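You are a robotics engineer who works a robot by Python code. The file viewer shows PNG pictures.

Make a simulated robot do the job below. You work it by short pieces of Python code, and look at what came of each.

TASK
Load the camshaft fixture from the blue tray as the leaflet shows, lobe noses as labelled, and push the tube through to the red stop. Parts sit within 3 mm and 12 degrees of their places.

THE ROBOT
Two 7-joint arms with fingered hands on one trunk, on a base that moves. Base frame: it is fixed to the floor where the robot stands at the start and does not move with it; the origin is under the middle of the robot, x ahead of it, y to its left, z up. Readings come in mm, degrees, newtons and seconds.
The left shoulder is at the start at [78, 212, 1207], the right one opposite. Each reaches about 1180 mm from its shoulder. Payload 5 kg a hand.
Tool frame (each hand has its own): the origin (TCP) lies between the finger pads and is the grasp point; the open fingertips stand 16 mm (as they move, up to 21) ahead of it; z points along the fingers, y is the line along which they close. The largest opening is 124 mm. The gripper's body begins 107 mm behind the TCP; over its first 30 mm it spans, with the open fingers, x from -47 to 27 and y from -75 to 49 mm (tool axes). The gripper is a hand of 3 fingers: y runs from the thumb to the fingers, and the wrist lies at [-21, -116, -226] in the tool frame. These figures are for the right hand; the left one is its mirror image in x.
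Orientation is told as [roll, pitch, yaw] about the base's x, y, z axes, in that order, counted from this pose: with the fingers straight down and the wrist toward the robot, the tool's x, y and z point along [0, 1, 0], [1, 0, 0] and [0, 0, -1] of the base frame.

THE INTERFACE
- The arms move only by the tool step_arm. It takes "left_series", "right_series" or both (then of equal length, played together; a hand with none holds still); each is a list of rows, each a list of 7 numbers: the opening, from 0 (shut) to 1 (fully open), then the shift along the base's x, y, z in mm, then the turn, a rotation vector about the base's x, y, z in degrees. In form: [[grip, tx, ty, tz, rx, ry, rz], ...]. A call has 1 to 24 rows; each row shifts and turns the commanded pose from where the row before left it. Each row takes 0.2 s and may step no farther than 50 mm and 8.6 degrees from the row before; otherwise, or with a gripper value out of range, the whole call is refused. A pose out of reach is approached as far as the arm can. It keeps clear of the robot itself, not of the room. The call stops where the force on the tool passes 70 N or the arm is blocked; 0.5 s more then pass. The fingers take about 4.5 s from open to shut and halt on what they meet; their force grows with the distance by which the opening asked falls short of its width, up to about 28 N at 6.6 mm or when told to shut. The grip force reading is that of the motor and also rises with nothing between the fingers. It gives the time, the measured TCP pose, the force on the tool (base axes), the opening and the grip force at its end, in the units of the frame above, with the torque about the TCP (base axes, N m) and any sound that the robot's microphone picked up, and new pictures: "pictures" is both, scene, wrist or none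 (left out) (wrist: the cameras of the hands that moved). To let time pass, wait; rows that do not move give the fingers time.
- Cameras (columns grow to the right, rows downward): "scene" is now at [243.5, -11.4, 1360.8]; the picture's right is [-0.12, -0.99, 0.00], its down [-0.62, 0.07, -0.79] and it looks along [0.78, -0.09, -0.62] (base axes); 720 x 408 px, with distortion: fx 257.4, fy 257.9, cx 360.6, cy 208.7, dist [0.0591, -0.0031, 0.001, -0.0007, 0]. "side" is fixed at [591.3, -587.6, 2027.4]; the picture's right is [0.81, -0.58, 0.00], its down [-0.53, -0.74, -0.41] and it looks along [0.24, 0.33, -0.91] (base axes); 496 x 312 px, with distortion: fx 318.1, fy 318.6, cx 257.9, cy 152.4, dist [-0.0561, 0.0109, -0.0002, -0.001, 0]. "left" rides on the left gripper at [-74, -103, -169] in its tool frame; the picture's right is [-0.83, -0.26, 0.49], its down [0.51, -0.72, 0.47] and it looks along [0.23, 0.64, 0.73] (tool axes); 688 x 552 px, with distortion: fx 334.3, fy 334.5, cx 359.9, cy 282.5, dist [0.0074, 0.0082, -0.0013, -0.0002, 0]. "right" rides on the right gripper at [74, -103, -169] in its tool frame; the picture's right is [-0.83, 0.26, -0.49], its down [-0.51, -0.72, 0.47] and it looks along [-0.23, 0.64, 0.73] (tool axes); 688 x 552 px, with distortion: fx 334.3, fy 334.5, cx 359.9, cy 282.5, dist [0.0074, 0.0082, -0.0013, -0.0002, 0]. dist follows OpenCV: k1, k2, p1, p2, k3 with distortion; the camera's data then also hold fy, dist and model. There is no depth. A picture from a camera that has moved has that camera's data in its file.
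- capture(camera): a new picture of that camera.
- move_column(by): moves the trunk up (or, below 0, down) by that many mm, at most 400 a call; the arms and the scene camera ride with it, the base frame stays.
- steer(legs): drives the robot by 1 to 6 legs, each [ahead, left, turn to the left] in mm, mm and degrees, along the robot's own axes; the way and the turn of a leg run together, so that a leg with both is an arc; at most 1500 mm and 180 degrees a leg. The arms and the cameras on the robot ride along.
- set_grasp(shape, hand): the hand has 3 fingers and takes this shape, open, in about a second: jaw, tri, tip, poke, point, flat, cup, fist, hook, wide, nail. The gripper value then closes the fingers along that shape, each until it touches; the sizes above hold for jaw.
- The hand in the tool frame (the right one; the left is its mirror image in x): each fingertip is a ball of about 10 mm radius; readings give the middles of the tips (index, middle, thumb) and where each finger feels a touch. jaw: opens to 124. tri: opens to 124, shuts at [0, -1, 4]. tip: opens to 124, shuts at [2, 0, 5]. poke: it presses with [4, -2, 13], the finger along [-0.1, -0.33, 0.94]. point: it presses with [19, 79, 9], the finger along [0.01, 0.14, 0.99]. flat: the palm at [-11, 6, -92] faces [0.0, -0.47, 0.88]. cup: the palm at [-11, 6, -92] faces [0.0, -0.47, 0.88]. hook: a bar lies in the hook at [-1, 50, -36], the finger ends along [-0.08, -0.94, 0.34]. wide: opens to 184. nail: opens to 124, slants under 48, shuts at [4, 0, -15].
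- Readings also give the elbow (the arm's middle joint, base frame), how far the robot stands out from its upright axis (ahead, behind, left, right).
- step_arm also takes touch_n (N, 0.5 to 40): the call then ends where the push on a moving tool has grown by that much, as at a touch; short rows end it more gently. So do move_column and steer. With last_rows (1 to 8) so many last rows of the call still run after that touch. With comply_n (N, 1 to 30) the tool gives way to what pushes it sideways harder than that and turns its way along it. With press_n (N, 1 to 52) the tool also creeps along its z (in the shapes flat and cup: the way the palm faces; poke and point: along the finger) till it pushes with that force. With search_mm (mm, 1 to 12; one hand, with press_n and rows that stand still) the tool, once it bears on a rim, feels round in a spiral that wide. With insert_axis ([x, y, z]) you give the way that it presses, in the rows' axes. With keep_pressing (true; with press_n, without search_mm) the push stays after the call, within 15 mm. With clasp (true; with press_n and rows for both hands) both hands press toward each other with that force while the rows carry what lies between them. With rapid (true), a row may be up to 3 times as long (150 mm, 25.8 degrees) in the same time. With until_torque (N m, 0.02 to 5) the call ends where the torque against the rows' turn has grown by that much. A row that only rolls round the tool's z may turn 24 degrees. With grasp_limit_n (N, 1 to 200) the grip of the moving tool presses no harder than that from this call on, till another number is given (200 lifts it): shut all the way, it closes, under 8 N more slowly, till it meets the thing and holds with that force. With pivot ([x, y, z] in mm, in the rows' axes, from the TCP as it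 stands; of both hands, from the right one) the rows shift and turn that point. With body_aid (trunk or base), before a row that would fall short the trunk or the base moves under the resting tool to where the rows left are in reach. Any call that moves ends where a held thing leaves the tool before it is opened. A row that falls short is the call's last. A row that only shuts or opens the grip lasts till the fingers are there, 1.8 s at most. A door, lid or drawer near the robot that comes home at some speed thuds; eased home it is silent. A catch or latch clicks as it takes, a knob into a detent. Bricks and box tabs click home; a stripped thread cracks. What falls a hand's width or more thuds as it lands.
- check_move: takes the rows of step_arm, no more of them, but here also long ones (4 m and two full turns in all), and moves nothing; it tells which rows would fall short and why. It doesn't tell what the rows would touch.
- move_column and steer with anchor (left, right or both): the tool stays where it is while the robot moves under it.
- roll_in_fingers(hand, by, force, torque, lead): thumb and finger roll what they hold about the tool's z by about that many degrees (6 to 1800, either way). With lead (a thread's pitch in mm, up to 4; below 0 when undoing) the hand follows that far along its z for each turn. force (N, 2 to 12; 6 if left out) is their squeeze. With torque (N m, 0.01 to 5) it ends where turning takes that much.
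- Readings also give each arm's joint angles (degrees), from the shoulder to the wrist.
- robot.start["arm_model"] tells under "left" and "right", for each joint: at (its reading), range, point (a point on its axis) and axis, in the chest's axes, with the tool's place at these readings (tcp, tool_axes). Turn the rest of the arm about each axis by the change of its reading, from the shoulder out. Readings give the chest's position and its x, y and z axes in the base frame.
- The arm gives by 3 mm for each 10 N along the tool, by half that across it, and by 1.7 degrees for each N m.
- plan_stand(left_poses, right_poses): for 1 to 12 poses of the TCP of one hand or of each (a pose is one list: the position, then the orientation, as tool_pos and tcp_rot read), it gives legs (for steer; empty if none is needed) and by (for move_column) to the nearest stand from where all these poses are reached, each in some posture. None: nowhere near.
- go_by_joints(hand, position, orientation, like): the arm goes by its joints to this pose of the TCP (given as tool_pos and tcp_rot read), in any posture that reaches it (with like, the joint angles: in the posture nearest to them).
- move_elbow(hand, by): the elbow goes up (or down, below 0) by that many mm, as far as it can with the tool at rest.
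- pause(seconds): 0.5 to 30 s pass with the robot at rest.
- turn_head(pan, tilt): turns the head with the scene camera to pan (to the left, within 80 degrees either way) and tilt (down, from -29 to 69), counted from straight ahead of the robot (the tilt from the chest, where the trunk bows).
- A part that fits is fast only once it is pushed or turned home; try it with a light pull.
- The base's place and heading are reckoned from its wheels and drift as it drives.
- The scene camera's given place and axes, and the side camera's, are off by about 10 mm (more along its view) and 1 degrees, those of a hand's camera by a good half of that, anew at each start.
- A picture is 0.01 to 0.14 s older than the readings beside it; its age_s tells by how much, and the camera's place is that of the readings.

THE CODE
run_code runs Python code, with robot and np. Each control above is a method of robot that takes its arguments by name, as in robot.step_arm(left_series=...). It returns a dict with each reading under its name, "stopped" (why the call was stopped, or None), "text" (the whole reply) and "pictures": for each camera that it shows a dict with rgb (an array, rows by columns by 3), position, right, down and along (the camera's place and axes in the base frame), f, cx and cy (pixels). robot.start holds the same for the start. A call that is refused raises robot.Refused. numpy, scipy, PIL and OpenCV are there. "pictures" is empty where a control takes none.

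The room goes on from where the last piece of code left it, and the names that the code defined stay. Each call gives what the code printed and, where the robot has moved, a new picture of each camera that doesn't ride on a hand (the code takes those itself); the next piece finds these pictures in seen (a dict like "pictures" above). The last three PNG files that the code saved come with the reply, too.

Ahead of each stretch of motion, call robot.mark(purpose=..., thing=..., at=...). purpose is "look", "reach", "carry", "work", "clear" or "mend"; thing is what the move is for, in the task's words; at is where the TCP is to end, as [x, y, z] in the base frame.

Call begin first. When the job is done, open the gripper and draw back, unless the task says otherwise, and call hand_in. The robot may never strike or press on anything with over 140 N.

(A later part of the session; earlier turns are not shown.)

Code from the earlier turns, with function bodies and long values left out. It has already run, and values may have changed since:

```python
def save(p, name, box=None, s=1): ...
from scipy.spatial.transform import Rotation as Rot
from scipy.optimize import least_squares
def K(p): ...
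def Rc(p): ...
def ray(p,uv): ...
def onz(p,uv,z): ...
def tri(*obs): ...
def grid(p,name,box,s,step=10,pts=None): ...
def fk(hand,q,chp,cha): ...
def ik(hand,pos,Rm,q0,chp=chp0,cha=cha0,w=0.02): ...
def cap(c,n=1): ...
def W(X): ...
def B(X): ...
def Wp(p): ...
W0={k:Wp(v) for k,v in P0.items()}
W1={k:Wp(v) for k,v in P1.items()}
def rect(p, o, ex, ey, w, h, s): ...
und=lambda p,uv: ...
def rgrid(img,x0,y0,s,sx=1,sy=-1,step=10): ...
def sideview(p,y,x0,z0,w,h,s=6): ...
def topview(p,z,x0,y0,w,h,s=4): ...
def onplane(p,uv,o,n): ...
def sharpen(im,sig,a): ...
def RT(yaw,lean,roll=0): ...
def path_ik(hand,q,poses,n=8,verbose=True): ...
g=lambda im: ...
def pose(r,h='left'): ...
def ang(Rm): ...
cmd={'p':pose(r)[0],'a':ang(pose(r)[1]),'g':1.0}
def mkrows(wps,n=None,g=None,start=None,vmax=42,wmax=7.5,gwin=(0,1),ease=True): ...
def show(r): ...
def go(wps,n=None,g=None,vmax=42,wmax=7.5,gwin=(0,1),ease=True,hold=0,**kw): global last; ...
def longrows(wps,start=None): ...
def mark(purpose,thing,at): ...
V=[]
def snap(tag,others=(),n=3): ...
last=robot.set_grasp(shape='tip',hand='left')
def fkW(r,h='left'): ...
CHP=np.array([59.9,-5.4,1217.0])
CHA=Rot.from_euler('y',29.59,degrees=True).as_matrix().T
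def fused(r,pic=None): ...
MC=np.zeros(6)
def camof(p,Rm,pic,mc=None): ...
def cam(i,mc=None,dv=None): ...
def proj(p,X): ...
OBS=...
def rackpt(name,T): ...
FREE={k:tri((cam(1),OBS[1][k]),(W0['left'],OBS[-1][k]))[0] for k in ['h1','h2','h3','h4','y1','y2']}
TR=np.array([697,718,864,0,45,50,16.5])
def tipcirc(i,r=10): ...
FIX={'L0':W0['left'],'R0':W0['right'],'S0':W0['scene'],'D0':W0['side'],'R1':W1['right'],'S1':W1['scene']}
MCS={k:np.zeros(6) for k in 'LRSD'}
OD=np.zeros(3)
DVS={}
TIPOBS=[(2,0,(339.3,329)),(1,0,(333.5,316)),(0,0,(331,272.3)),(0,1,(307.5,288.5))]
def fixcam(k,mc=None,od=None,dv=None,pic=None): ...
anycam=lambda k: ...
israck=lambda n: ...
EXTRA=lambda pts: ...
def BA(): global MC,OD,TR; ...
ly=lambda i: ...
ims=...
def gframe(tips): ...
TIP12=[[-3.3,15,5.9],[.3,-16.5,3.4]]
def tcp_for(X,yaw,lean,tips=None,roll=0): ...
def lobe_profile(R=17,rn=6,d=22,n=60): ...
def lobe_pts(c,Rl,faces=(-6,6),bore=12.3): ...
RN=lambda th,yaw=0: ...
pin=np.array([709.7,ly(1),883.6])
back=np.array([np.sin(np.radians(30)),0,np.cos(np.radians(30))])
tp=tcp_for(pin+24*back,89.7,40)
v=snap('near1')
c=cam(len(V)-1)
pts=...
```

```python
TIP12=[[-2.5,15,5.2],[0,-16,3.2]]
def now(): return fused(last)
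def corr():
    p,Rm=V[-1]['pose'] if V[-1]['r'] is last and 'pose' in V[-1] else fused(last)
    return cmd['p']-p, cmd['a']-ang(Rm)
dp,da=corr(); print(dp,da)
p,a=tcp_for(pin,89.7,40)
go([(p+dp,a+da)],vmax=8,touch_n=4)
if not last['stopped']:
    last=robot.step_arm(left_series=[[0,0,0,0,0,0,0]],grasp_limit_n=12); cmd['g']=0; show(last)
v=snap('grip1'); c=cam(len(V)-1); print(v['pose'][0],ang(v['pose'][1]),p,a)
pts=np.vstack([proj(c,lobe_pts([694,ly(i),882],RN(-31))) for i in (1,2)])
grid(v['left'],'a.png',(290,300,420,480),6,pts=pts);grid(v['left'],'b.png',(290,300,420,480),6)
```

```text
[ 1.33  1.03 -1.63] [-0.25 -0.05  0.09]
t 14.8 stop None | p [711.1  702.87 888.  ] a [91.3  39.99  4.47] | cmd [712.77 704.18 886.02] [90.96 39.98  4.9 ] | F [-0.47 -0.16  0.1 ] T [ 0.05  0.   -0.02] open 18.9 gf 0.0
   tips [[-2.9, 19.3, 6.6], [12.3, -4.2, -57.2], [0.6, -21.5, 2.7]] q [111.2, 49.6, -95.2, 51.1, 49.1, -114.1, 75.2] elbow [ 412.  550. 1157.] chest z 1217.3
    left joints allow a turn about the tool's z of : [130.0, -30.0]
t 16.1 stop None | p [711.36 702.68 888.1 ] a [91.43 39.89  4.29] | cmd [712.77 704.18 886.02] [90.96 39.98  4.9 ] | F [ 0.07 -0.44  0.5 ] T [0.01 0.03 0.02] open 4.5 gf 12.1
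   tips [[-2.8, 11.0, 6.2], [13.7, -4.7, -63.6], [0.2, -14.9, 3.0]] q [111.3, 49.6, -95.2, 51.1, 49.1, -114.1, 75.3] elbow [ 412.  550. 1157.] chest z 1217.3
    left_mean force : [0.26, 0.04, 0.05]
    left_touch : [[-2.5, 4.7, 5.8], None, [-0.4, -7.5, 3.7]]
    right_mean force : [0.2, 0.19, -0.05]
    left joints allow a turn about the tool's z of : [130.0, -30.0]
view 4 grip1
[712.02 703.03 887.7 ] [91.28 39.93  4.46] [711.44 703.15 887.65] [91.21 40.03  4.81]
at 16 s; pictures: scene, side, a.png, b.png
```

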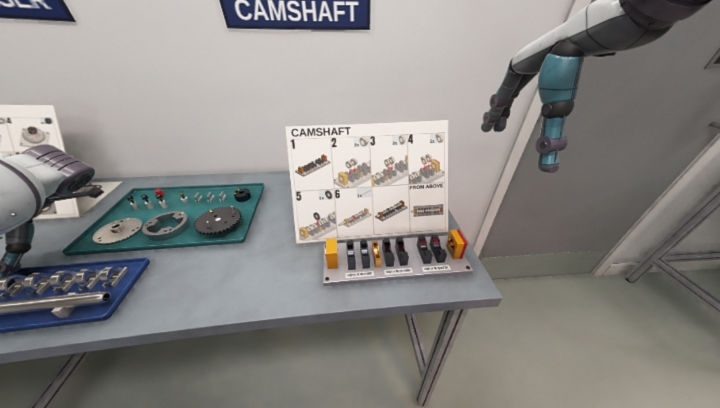

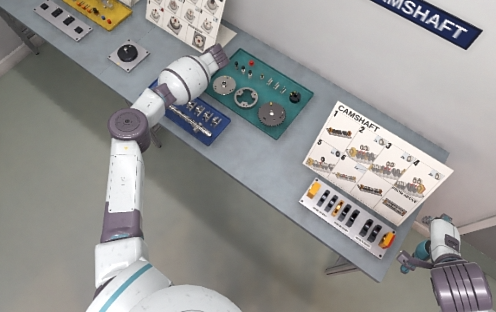

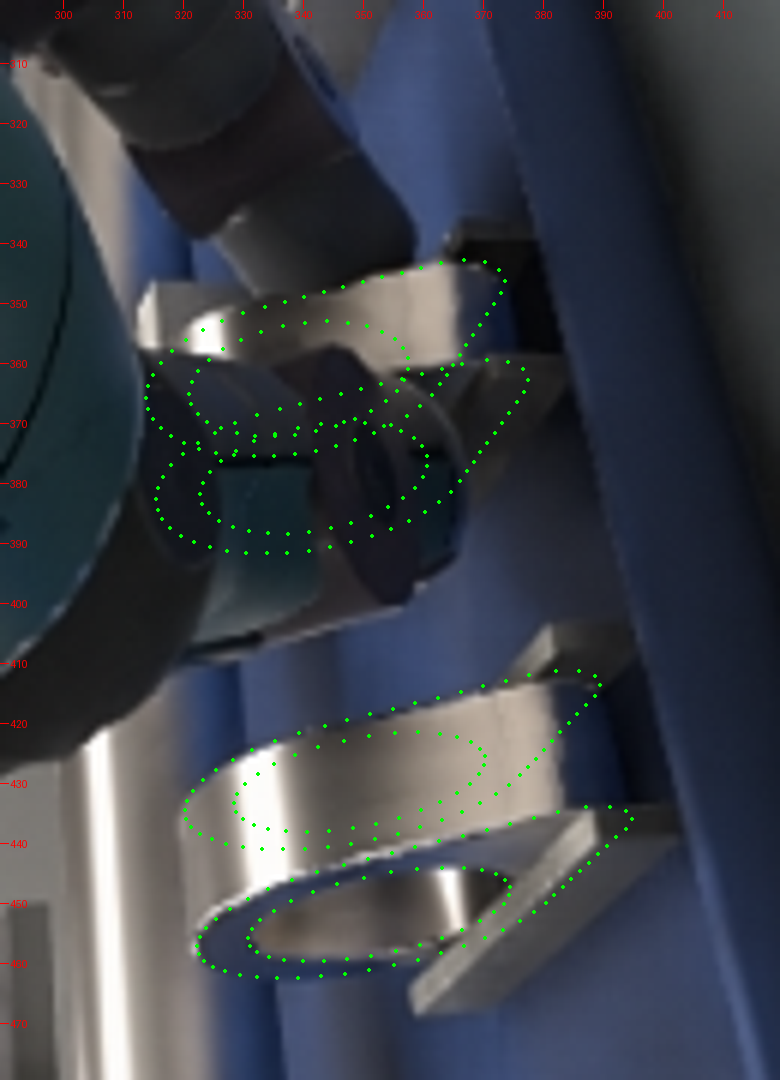

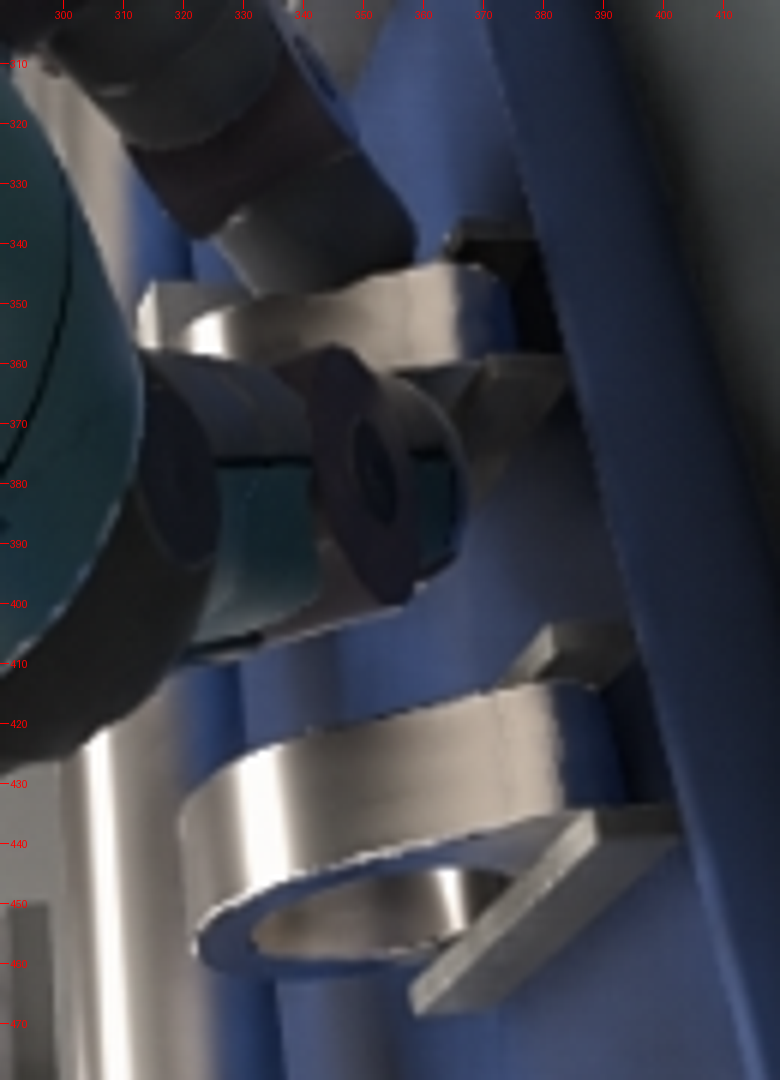

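```python
def inhand(c,Rl,i=-1):
    p,Rm=V[i]['pose']; return Rm.T@(np.array(c)-p),Rm.T@Rl
H=inhand([694,ly(1),882],RN(-31,-.3)); print(H)
mark('carry','lobe 1',[673,-39,918])
go([(cmd['p']+[0,0,14],cmd['a']),(cmd['p']+[-2,-6,60],cmd['a']),([690,480,1010],(48,28,2)),([655,150,1010],(-25,15,0))],vmax=38,wmax=7)
v=snap('carry1',['scene','right']); c=cam(len(V)-1)
def heldpts(i=-1,Hh=None):
    Hh=Hh or H; p,Rm=V[i]['pose']; dv=V[i].get('dv',np.zeros(6)); Rm=Rot.from_rotvec(dv[3:],degrees=True).as_matrix()@Rm
    return lobe_pts(p+dv[:3]+Rm@Hh[0],Rm@Hh[1])
save(v['left'],'a.png',s=1.8)
grid(v['left'],'b.png',(290,310,410,420),8,pts=proj(c,heldpts()))
grid(v['scene'],'c.png',(200,120,340,250),7,pts=proj(fixcam('S1'),heldpts())[::3])
```

```text
(array([10.18, -0.23, 15.92]), array([[-0.99, -0.08,  0.15],
       [-0.07,  1.  ,  0.07],
       [-0.16,  0.06, -0.99]]))
t 21.2 stop None | p [ 654.01  150.16 1011.4 ] a [-25.05  14.82  -0.01] | cmd [ 655.  150. 1010.] [-25.  15.   0.] | F [ 0.44  0.07 -1.6 ] T [-0.01 -0.02  0.01] open 3.4 gf 12.6
   tips [[-2.8, 11.0, 6.2], [12.3, -3.1, -71.2], [0.2, -14.9, 3.0]] q [128.2, 56.1, -94.4, 116.7, 85.9, -67.9, 39.2] elbow [ 371.  583. 1247.] chest z 1217.2
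    left_touch : [[-1.8, 5.0, 5.0], None, [-1.0, -7.0, 4.3]]
    left joints allow a turn about the tool's z of : [190.0, -160.0]
view 5 carry1
at 21 s; pictures: scene, side, a.png, b.png, c.png
```

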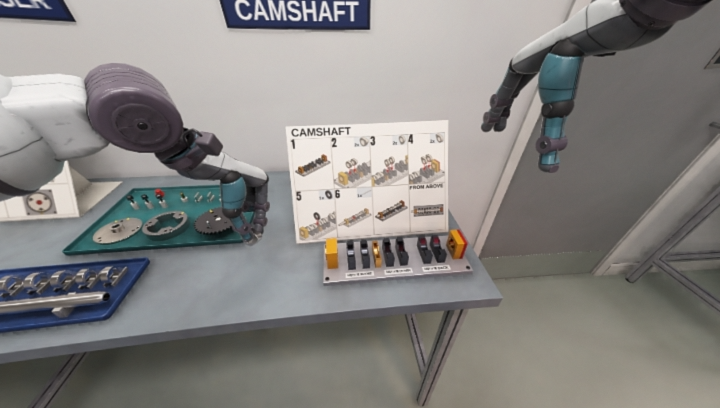

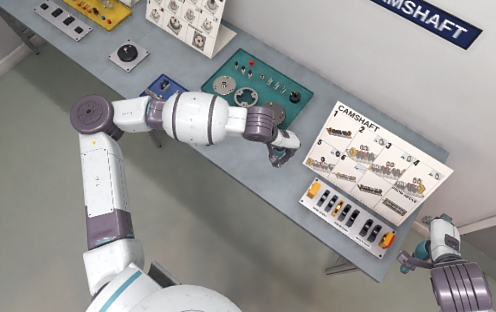

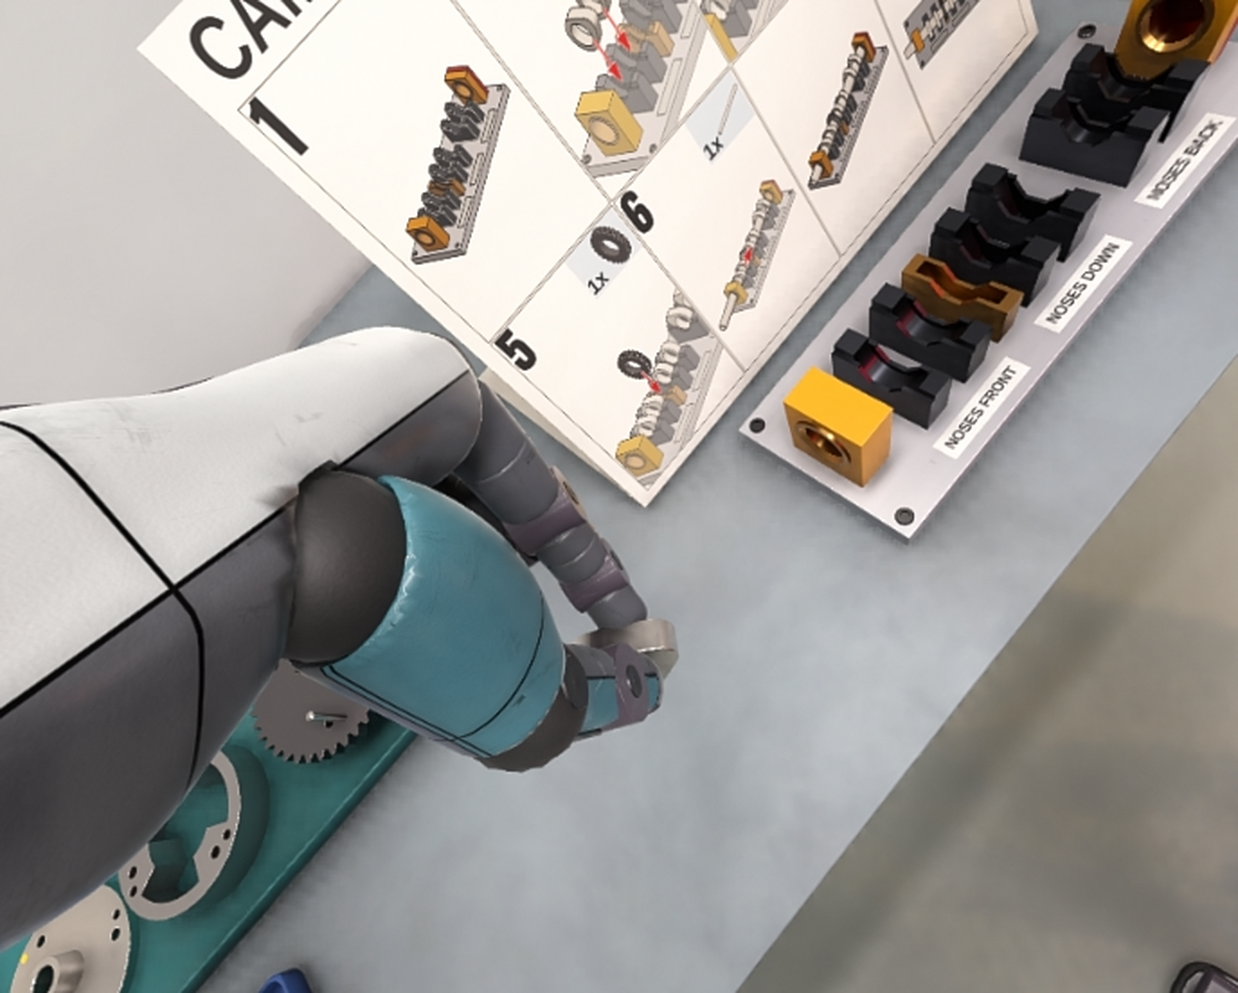

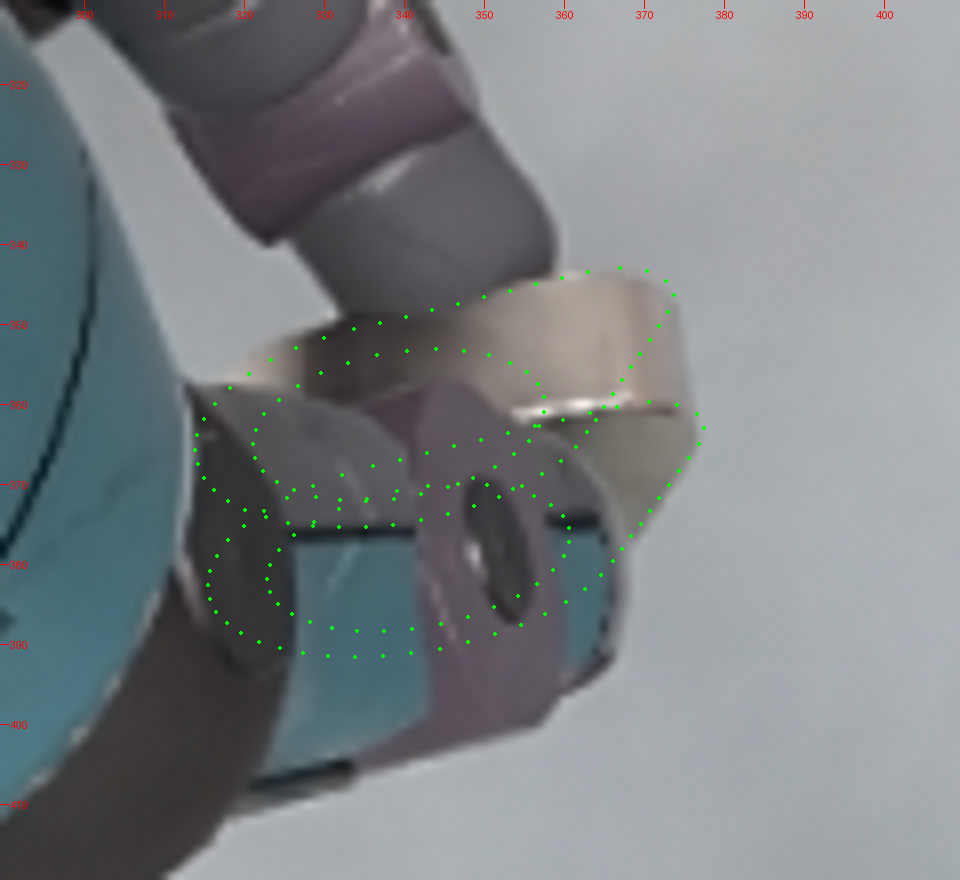

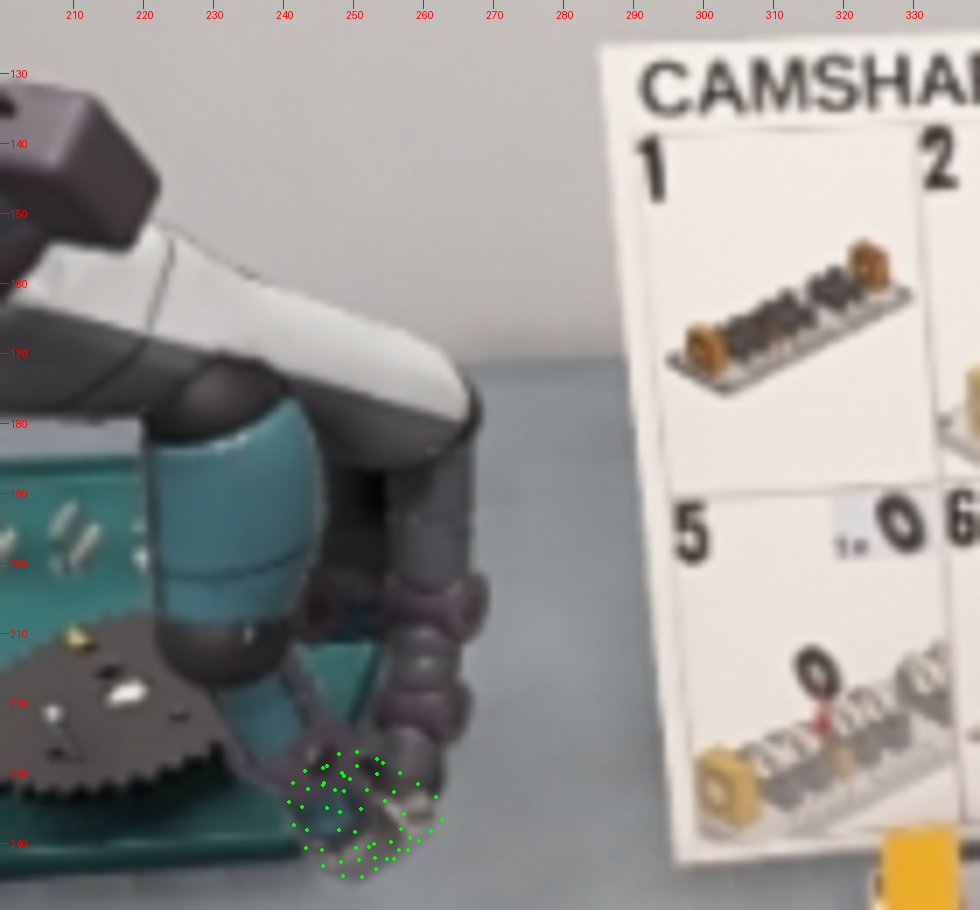

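```python
def gam(p,e=.55): q=dict(p); q['rgb']=(255*(p['rgb']/255.)**e).astype(np.uint8); return q
def place_pose(c,Rl,Hh=None):
    Hh=Hh or H; Rm=Rl@Hh[1].T; return np.array(c,float)-Rm@Hh[0],ang(Rm)
tp=place_pose([678.5,-39,902+55],RN(30,179.7)); print(tp)
print(robot.check_move(left_series=longrows([tp,(tp[0]-[0,0,55],tp[1])]))['text'])
q=np.array(last['left_joint angles'])
for dz in (0,55):
    q,e=ik('left',tp[0]-[0,0,dz],RT(*tp[1]),q,CHP,CHA); pts=fk('left',q,CHP,CHA)[2]
    nl=np.array([-260.3,0,148.6]);nl/=np.linalg.norm(nl)
    print(q.round(0),e,[(x.round(0),((x-FREE['leaf bl'])@nl).round(0)) for x in pts[4:]])
grid(gam(V[5]['left']),'a.png',(400,130,600,310),6.5)
grid(gam(V[5]['left']),'b.png',(500,0,688,170),6.5)
grid(V[5]['scene'],'c.png',(0,40,290,260),4)
```

```text
(array([674.75, -39.09, 975.52]), array([-84.71,  20.96,  -3.34]))
every row is in reach
left fingertips at the last pose, as now bent (base frame): [[976.0, -499.0, 918.0], [1010.0, -470.0, 984.0], [969.0, -474.0, 918.0]]
[107.  33. -76.  91. 115. -72. -26.] 0.01360443625746865 [(array([ 599.,  337., 1137.]), np.float64(274.0)), (array([ 765.,   90., 1175.]), np.float64(149.0)), (array([ 752.,   55., 1135.]), np.float64(140.0))]
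[104.  32. -78.  90. 113. -70. -28.] 0.00043953521713035895 [(array([ 595.,  337., 1101.]), np.float64(260.0)), (array([ 765.,   90., 1120.]), np.float64(122.0)), (array([ 752.,   55., 1080.]), np.float64(113.0))]
at 21 s; pictures: scene, side, a.png, b.png, c.png
```

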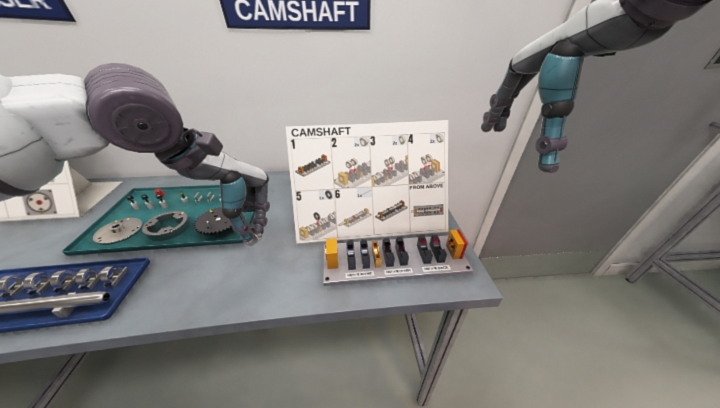

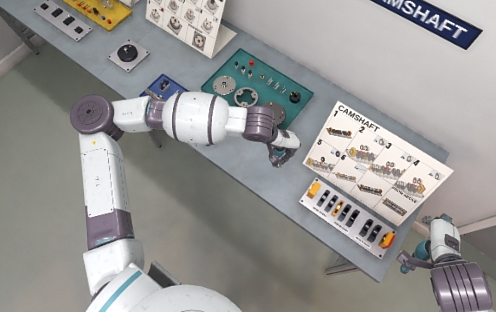

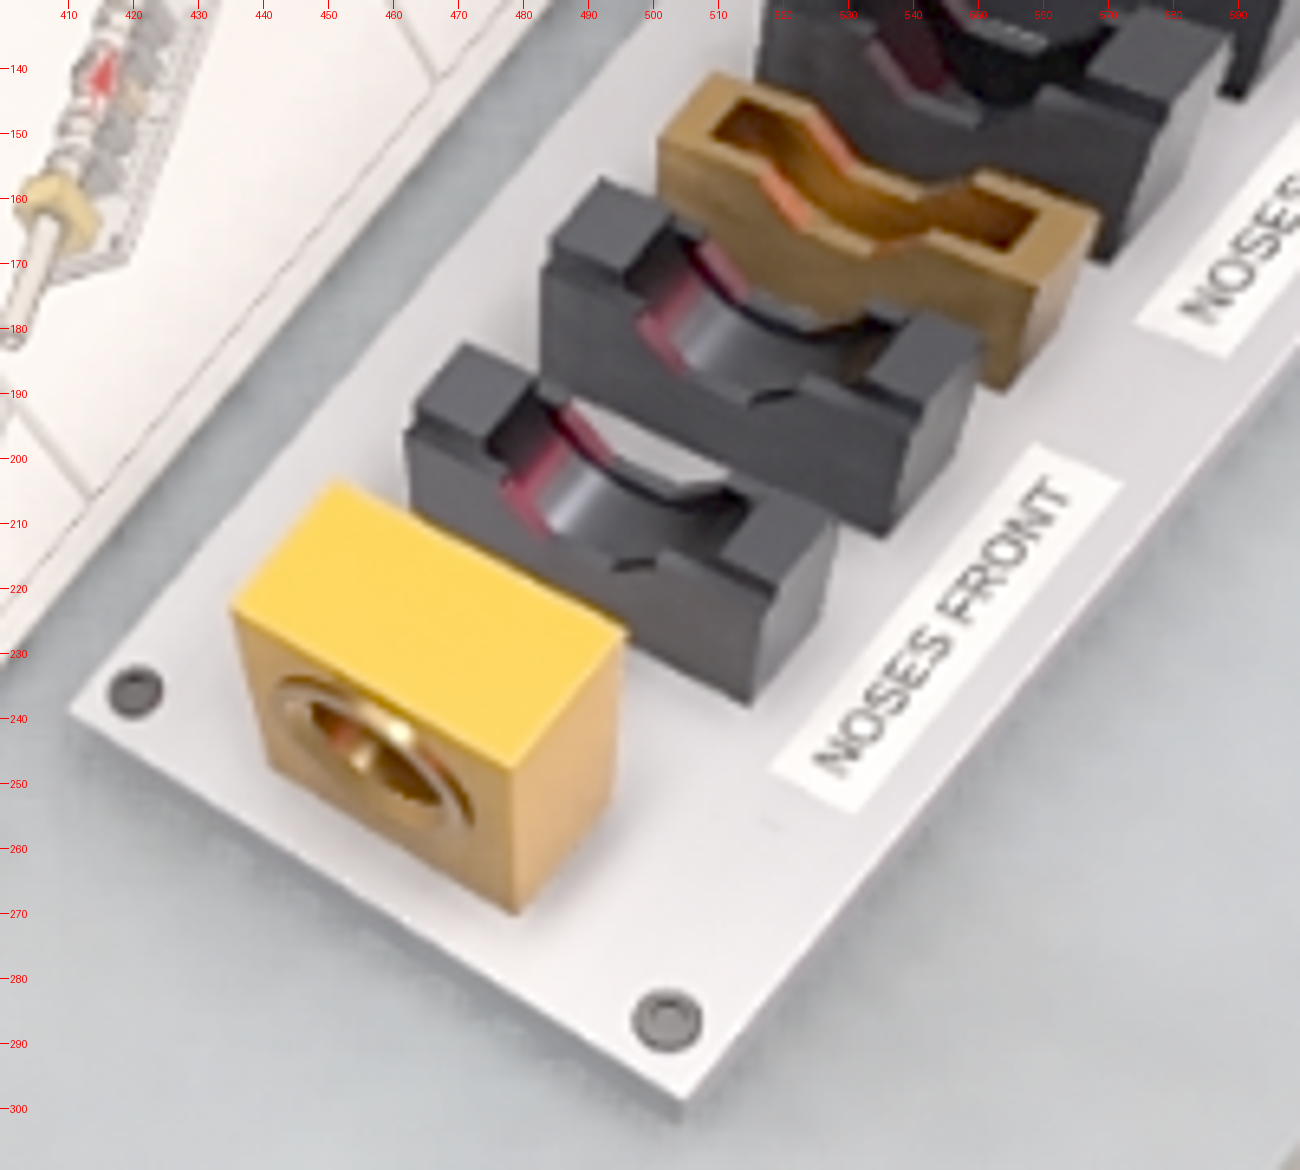

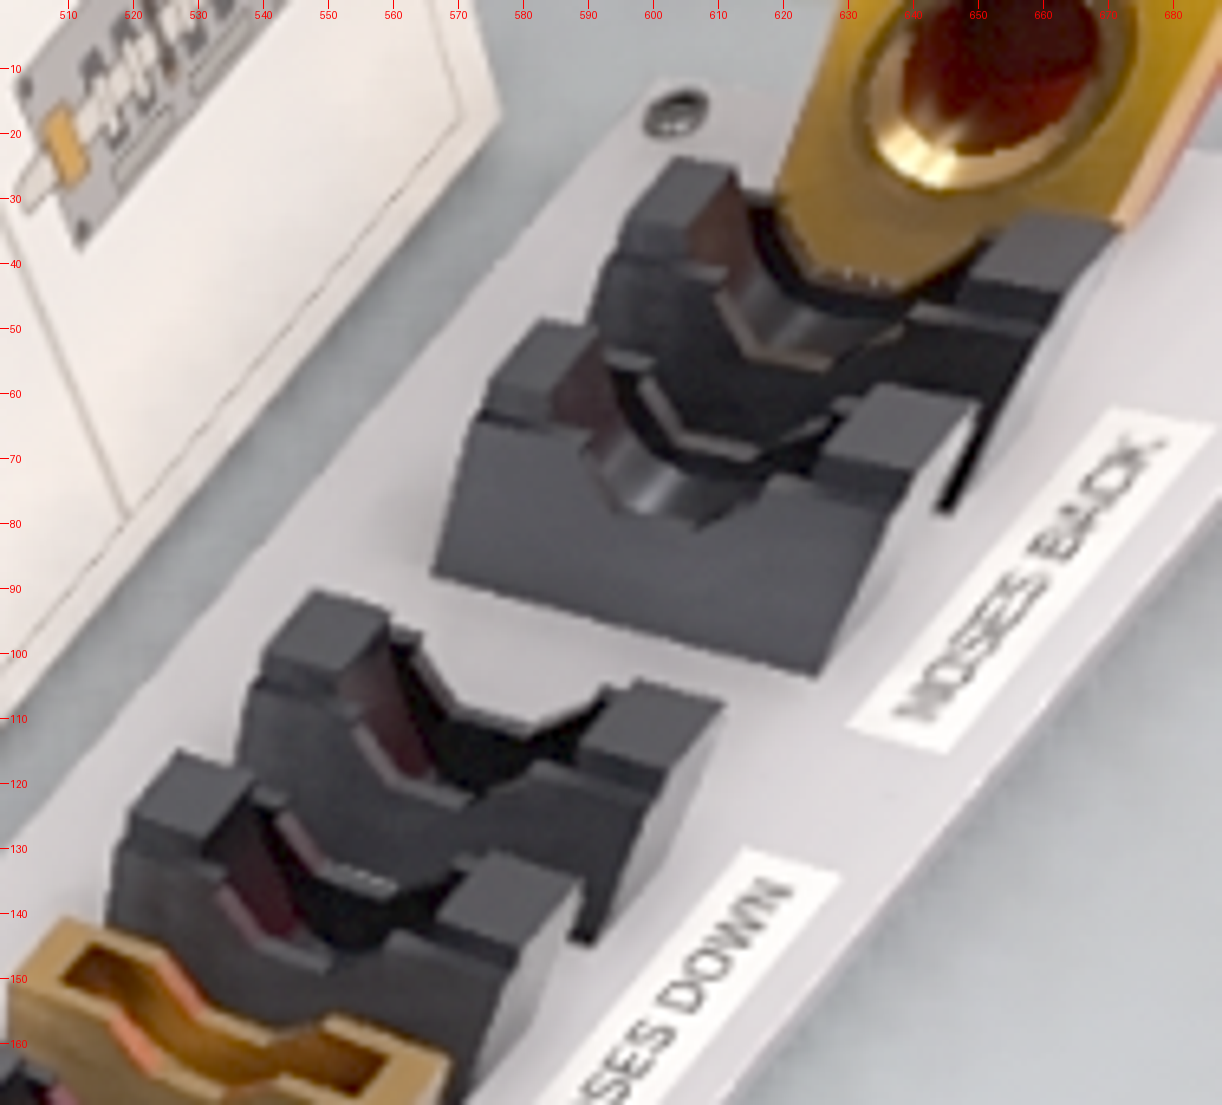

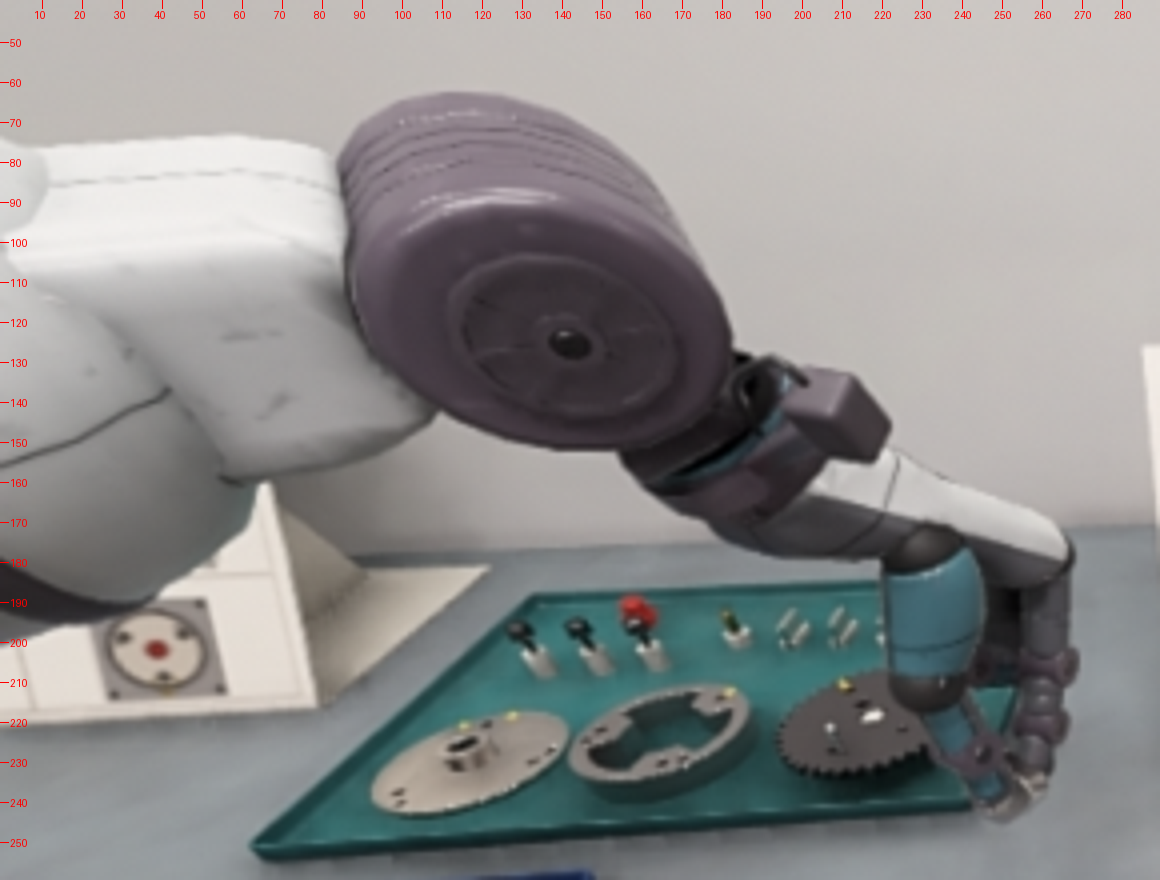

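```python
go([tp],vmax=32,wmax=7)
v=snap('above1',['scene','right']); c=cam(len(V)-1); print(v['pose'][0],ang(v['pose'][1]))
save(v['left'],'a.png',s=1.8)
grid(gam(v['left']),'b.png',(290,290,470,520),5.2,pts=proj(c,heldpts()))
grid(v['scene'],'c.png',(290,150,420,290),8)
```

```text
t 23.7 stop None | p [673.8 -40.1 977.5] a [-84.54  20.98  -3.47] | cmd [674.75 -39.09 975.52] [-84.71  20.96  -3.34] | F [-0.29  0.09 -0.8 ] T [ 0.01 -0.03  0.03] open 3.4 gf 12.1
   tips [[-2.8, 11.0, 6.2], [12.3, -3.1, -71.2], [0.2, -14.9, 3.0]] q [112.2, 33.3, -82.8, 90.8, 119.9, -68.2, -27.2] elbow [ 496.  440. 1158.] chest z 1215.8
    left_touch : [[-2.0, 4.2, 4.9], None, [-0.2, -6.5, 4.6]]
    left joints allow a turn about the tool's z of : [130.0, -220.0]
view 6 above1
[673.79 -38.95 977.66] [-84.6   21.    -3.45]
at 24 s; pictures: scene, side, a.png, b.png, c.png
```

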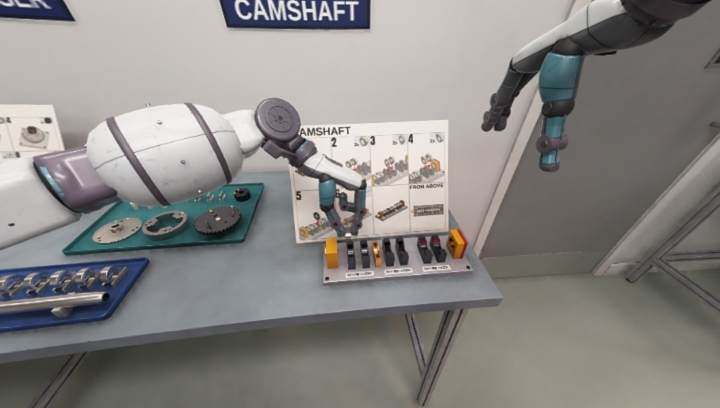

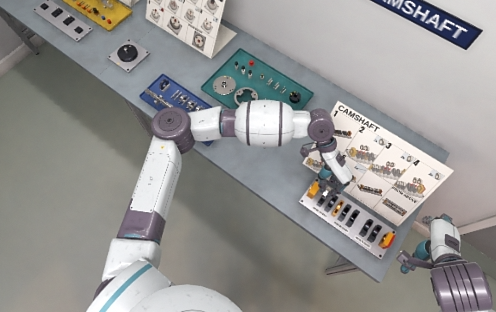

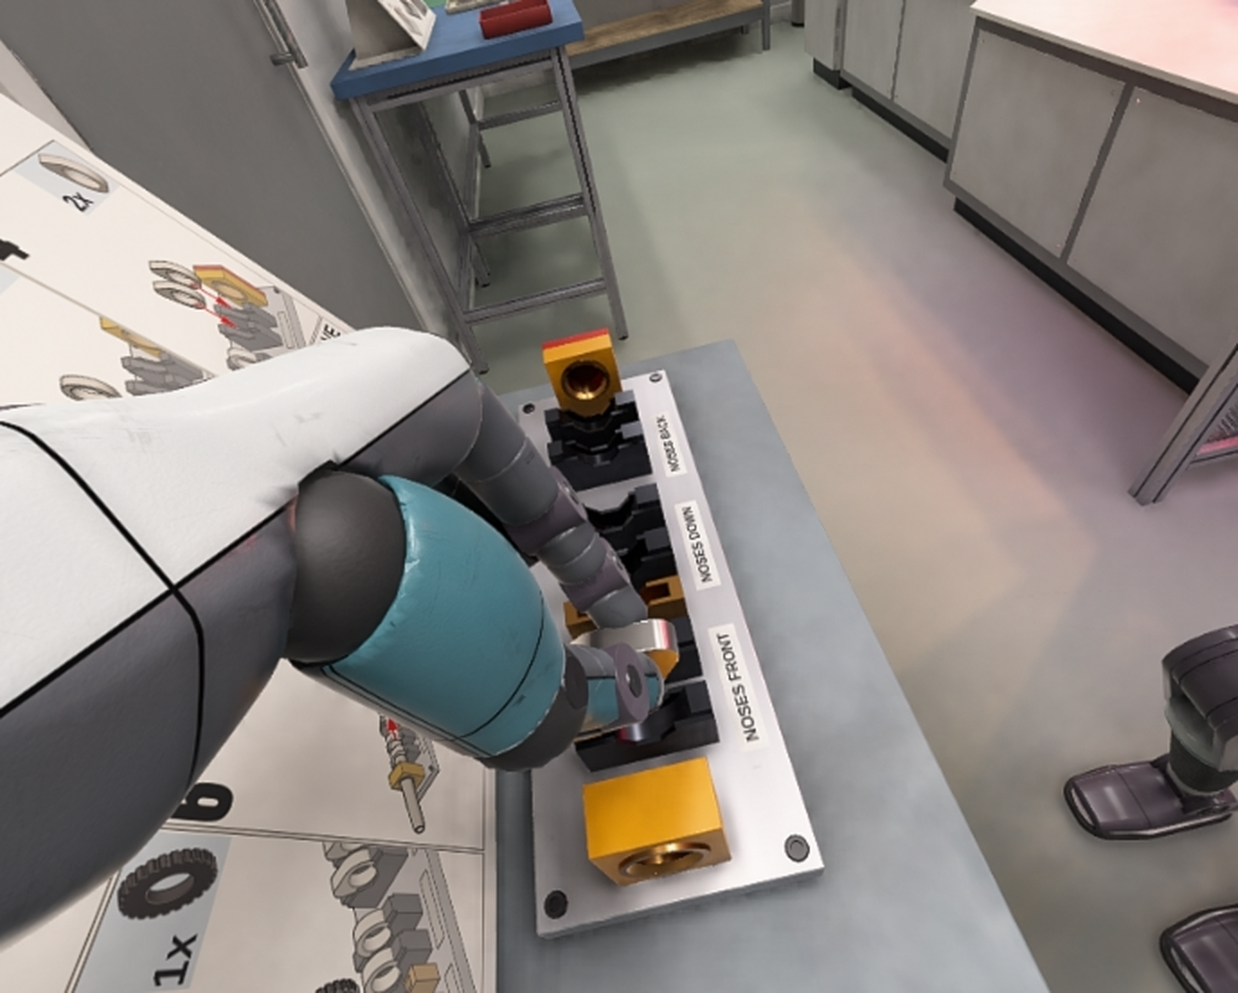

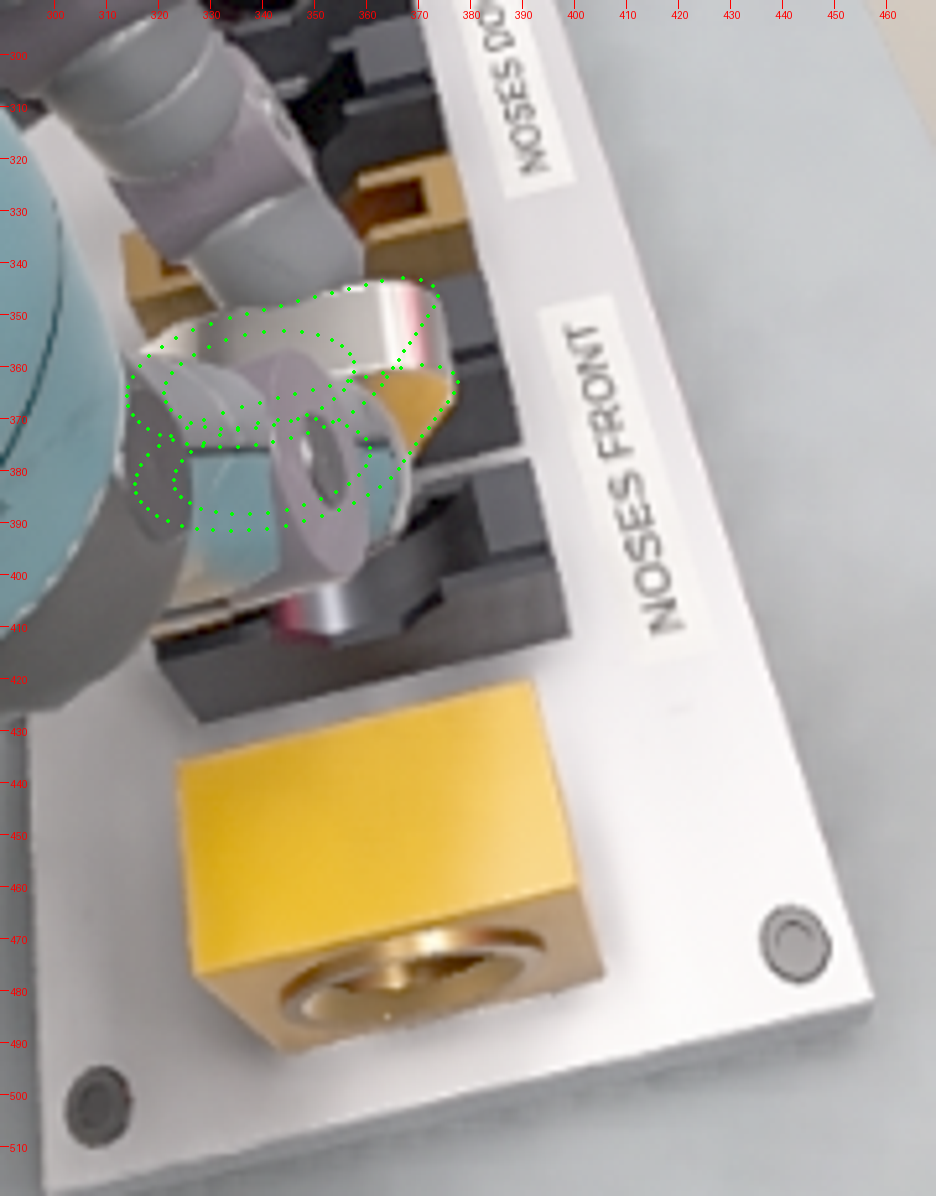

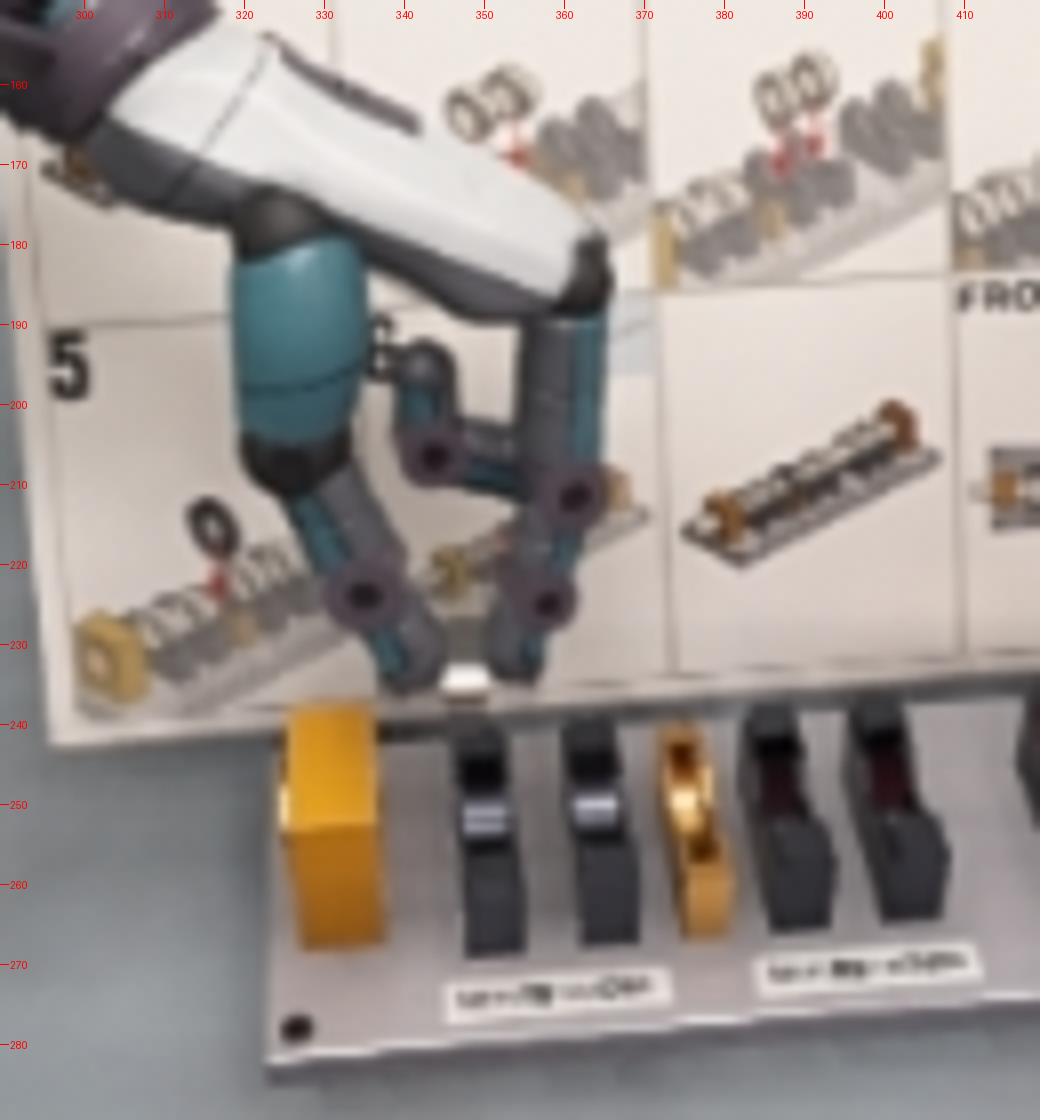

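```python
OBS[5]={'snl':(502.2,286.5),'sfl':(420.3,235.9),'sfr':(603.5,17.1),'btfl':(434.8,222.7),'btfr':(451,202.5),'btnr':(496.2,227),'btnl':(478.2,247.8),'bbnl':(478.8,270.6),'leaf bl':(358,281),'leaf tl':(76.3,26.3),'pnl':(504.3,298.8),'pfl':(409.6,238.8),
 'n1bnl':(514.5,238.5),'n2bnl':(535.2,212.6),'gbnl':(553.7,190.2),'n3bnl':(570,170.4),'n4bnl':(590.6,145.3),'n5bnl':(625.4,103.7),'n6bnl':(645.6,79),'n5bfl':(565.6,87.8),
 'n1tfr':(470.9,181.9),'n2tfr':(491.8,156.5),'n3tfr':(526.9,114.6),'n4tfr':(547.9,90),'n5tfr':(582.7,48.3),'n6tfr':(603.4,23.4),'n4tnr':(611,107.6),'gtfr':(509.3,140.3),'gtfl':(500.3,151),'gtnr':(568.7,162.3),'gtnl':(558.5,173.7),'n1tnl':(518.8,218.8),'n2tnl':(541.2,192),'n4tnl':(601.8,117.8),'n3tnl':(579.6,144.8),'n5tnl':(639.8,71.3),'n6tnl':(662.8,44.3)}
OBS[6]={'snl':(442.5,471),'sfl':(308.4,502.2),'btfl':(326.6,477),'btfr':(323.2,436),'btnr':(391.5,420),'btnl':(400.5,459.6),'bbnl':(406,477.3),'pnl':(457.6,481),'n1bnl':(399.4,411.7),'n1bfl':(328,428.8),'n2bnl':(390,374.8),'gbnl':(382,341.8),'gtnl':(379.4,331),'gtfr':(312.6,334.4),'gtfl':(314,346.8)}
OBS['R1'].update({'n1tfr':(106,268.8),'n2tfr':(132.3,282.3),'n3tfr':(174.3,304),'gtfr':(154.6,295.7),'gtfl':(144.6,290.5),'gtnl':(109.2,328.5),'gtnr':(121,333.7),'n1tnl':(51.2,301.3),'n2tnl':(82.4,315.5),'n3tnl':(131.2,338),'n1bnl':(55.5,311.3),'n2bnl':(85,324.7),'n3bnl':(131.7,345.6),'n4bnl':(158,357.5),'n5bnl':(199.5,377.2),'n6bnl':(222.8,388)})
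grid(gam(V[6]['left']),'a.png',(280,170,400,350),6)
s=BA()
for k in sorted(FREE):
    if k[0] in 'nbgp' or k in('snl','snr','sfl','sfr','rtnr'): print(k,FREE[k])
p,Rm=V[6]['pose']; sc=fixcam('S1',pic=Wp(cap('scene',10)))
save(rgrid(rect(sc,p+Rm@[0,-70,-60],Rm[:,1],Rm[:,2],130,100,9),-70,-60,9,1,1,5),'b.png')
```

```text
MC {'L': array([ 6.36, -1.34, -0.49,  0.08,  0.14,  0.25]), 'R': array([-1.49, -3.63, -3.08, -0.24,  0.32,  0.3 ]), 'S': array([ 2.31, -6.86,  9.86,  0.28, -0.24, -0.24]), 'D': array([ 3.04,  3.56,  8.67, -0.52,  0.61, -0.22])} [0.74 0.77 0.83 0.09 0.08 0.08]
TR [697.58 701.88 872.9   -0.37  43.94  47.74  16.2 ] [0.86 0.65 1.02 0.1  0.09 0.15 0.09]
od [-0.64 -0.56 -0.6 ]
2 rms 0.28 max 0.61 [ 0.01  0.35  0.42 -0.06  0.01 -0.01]
1 rms 0.25 max 0.8 [-0.02 -0.18 -0.36  0.06  0.02 -0.  ]
0 rms 0.13 max 0.29 [-0.15 -0.41  0.3  -0.   -0.03 -0.05]
L0 rms 0.14 max 0.47 [ 0.06 -0.28 -0.29  0.01  0.05 -0.01]
R0 rms 0.25 max 1.32 [-0.04  0.22 -0.01  0.02  0.    0.05]
S0 rms 0.2 max 0.44 [-0.02  0.07  0.06  0.01 -0.01 -0.01]
D0 rms 0.13 max 0.36 [ 0.   -0.01 -0.02 -0.01  0.   -0.  ]
S1 rms 0.3 max 0.82 [ 0.07 -0.07 -0.04 -0.01 -0.    0.01]
R1 rms 0.32 max 1.25 [ 0.13 -0.14  0.03 -0.02 -0.01 -0.07]
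5 rms 0.23 max 0.63 [-0.12  0.62  0.36 -0.09  0.01  0.03]
6 rms 0.59 max 3.12 [ 0.09 -0.08 -0.46  0.03 -0.01  0.04]
tip rms 1.43 max 2.71 [ 1.5  -1.39 -0.32  0.25  1.6  -2.71 -1.31 -0.69]
b2bnl [ 650.78 -289.87  876.9 ]
b2tnl [ 649.55 -289.33  927.11]
bbnl [653.66  14.46 874.73]
bbnr [654.43  -8.82 873.4 ]
btfl [701.25  13.92 927.22]
btfr [701.07 -10.95 926.88]
btnl [653.81  14.25 927.07]
btnr [653.36 -10.27 927.07]
gbnl [ 646.47 -100.5   871.09]
gtfl [707.53 -98.25 899.79]
gtfr [ 707.2  -111.94  900.54]
gtnl [646.02 -97.56 900.63]
gtnr [ 645.5  -111.58  901.35]
n1bfl [708.27 -34.08 872.37]
n1bnl [646.32 -33.33 873.77]
n1tfr [707.81 -49.4  906.97]
n1tnl [645.79 -35.34 908.98]
n2bnl [646.16 -67.21 874.15]
n2tfr [707.18 -82.81 907.96]
n2tnl [645.56 -68.57 908.15]
n3bnl [ 645.69 -124.11  874.66]
n3tfr [ 706.15 -138.9   908.81]
n3tnl [ 644.91 -124.73  910.15]
n4bnl [ 645.52 -158.05  874.74]
n4tfr [ 722.42 -209.35  871.71]
n4tnl [ 652.63 -186.29  880.39]
n4tnr [ 650.87 -195.96  884.81]
n5bfl [ 706.14 -214.87  874.78]
n5bnl [ 644.75 -215.14  874.26]
n5tfr [ 710.69 -243.13  897.15]
n5tnl [ 650.55 -239.33  888.94]
n6bnl [ 644.67 -248.71  874.12]
n6tfr [ 719.19 -303.28  877.74]
n6tnl [ 652.12 -286.05  879.95]
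pfl [736.51  23.89 873.62]
pin [873.89 276.71 913.95]
pnl [618.08  24.14 872.68]
rtnr [ 651.   -312.48  926.91]
sfl [728.19  15.12 874.92]
sfr [ 725.51 -315.43  874.91]
snl [626.39  15.99 874.72]
snr [ 623.96 -314.54  874.82]
at 24 s; pictures: a.png, b.png
```

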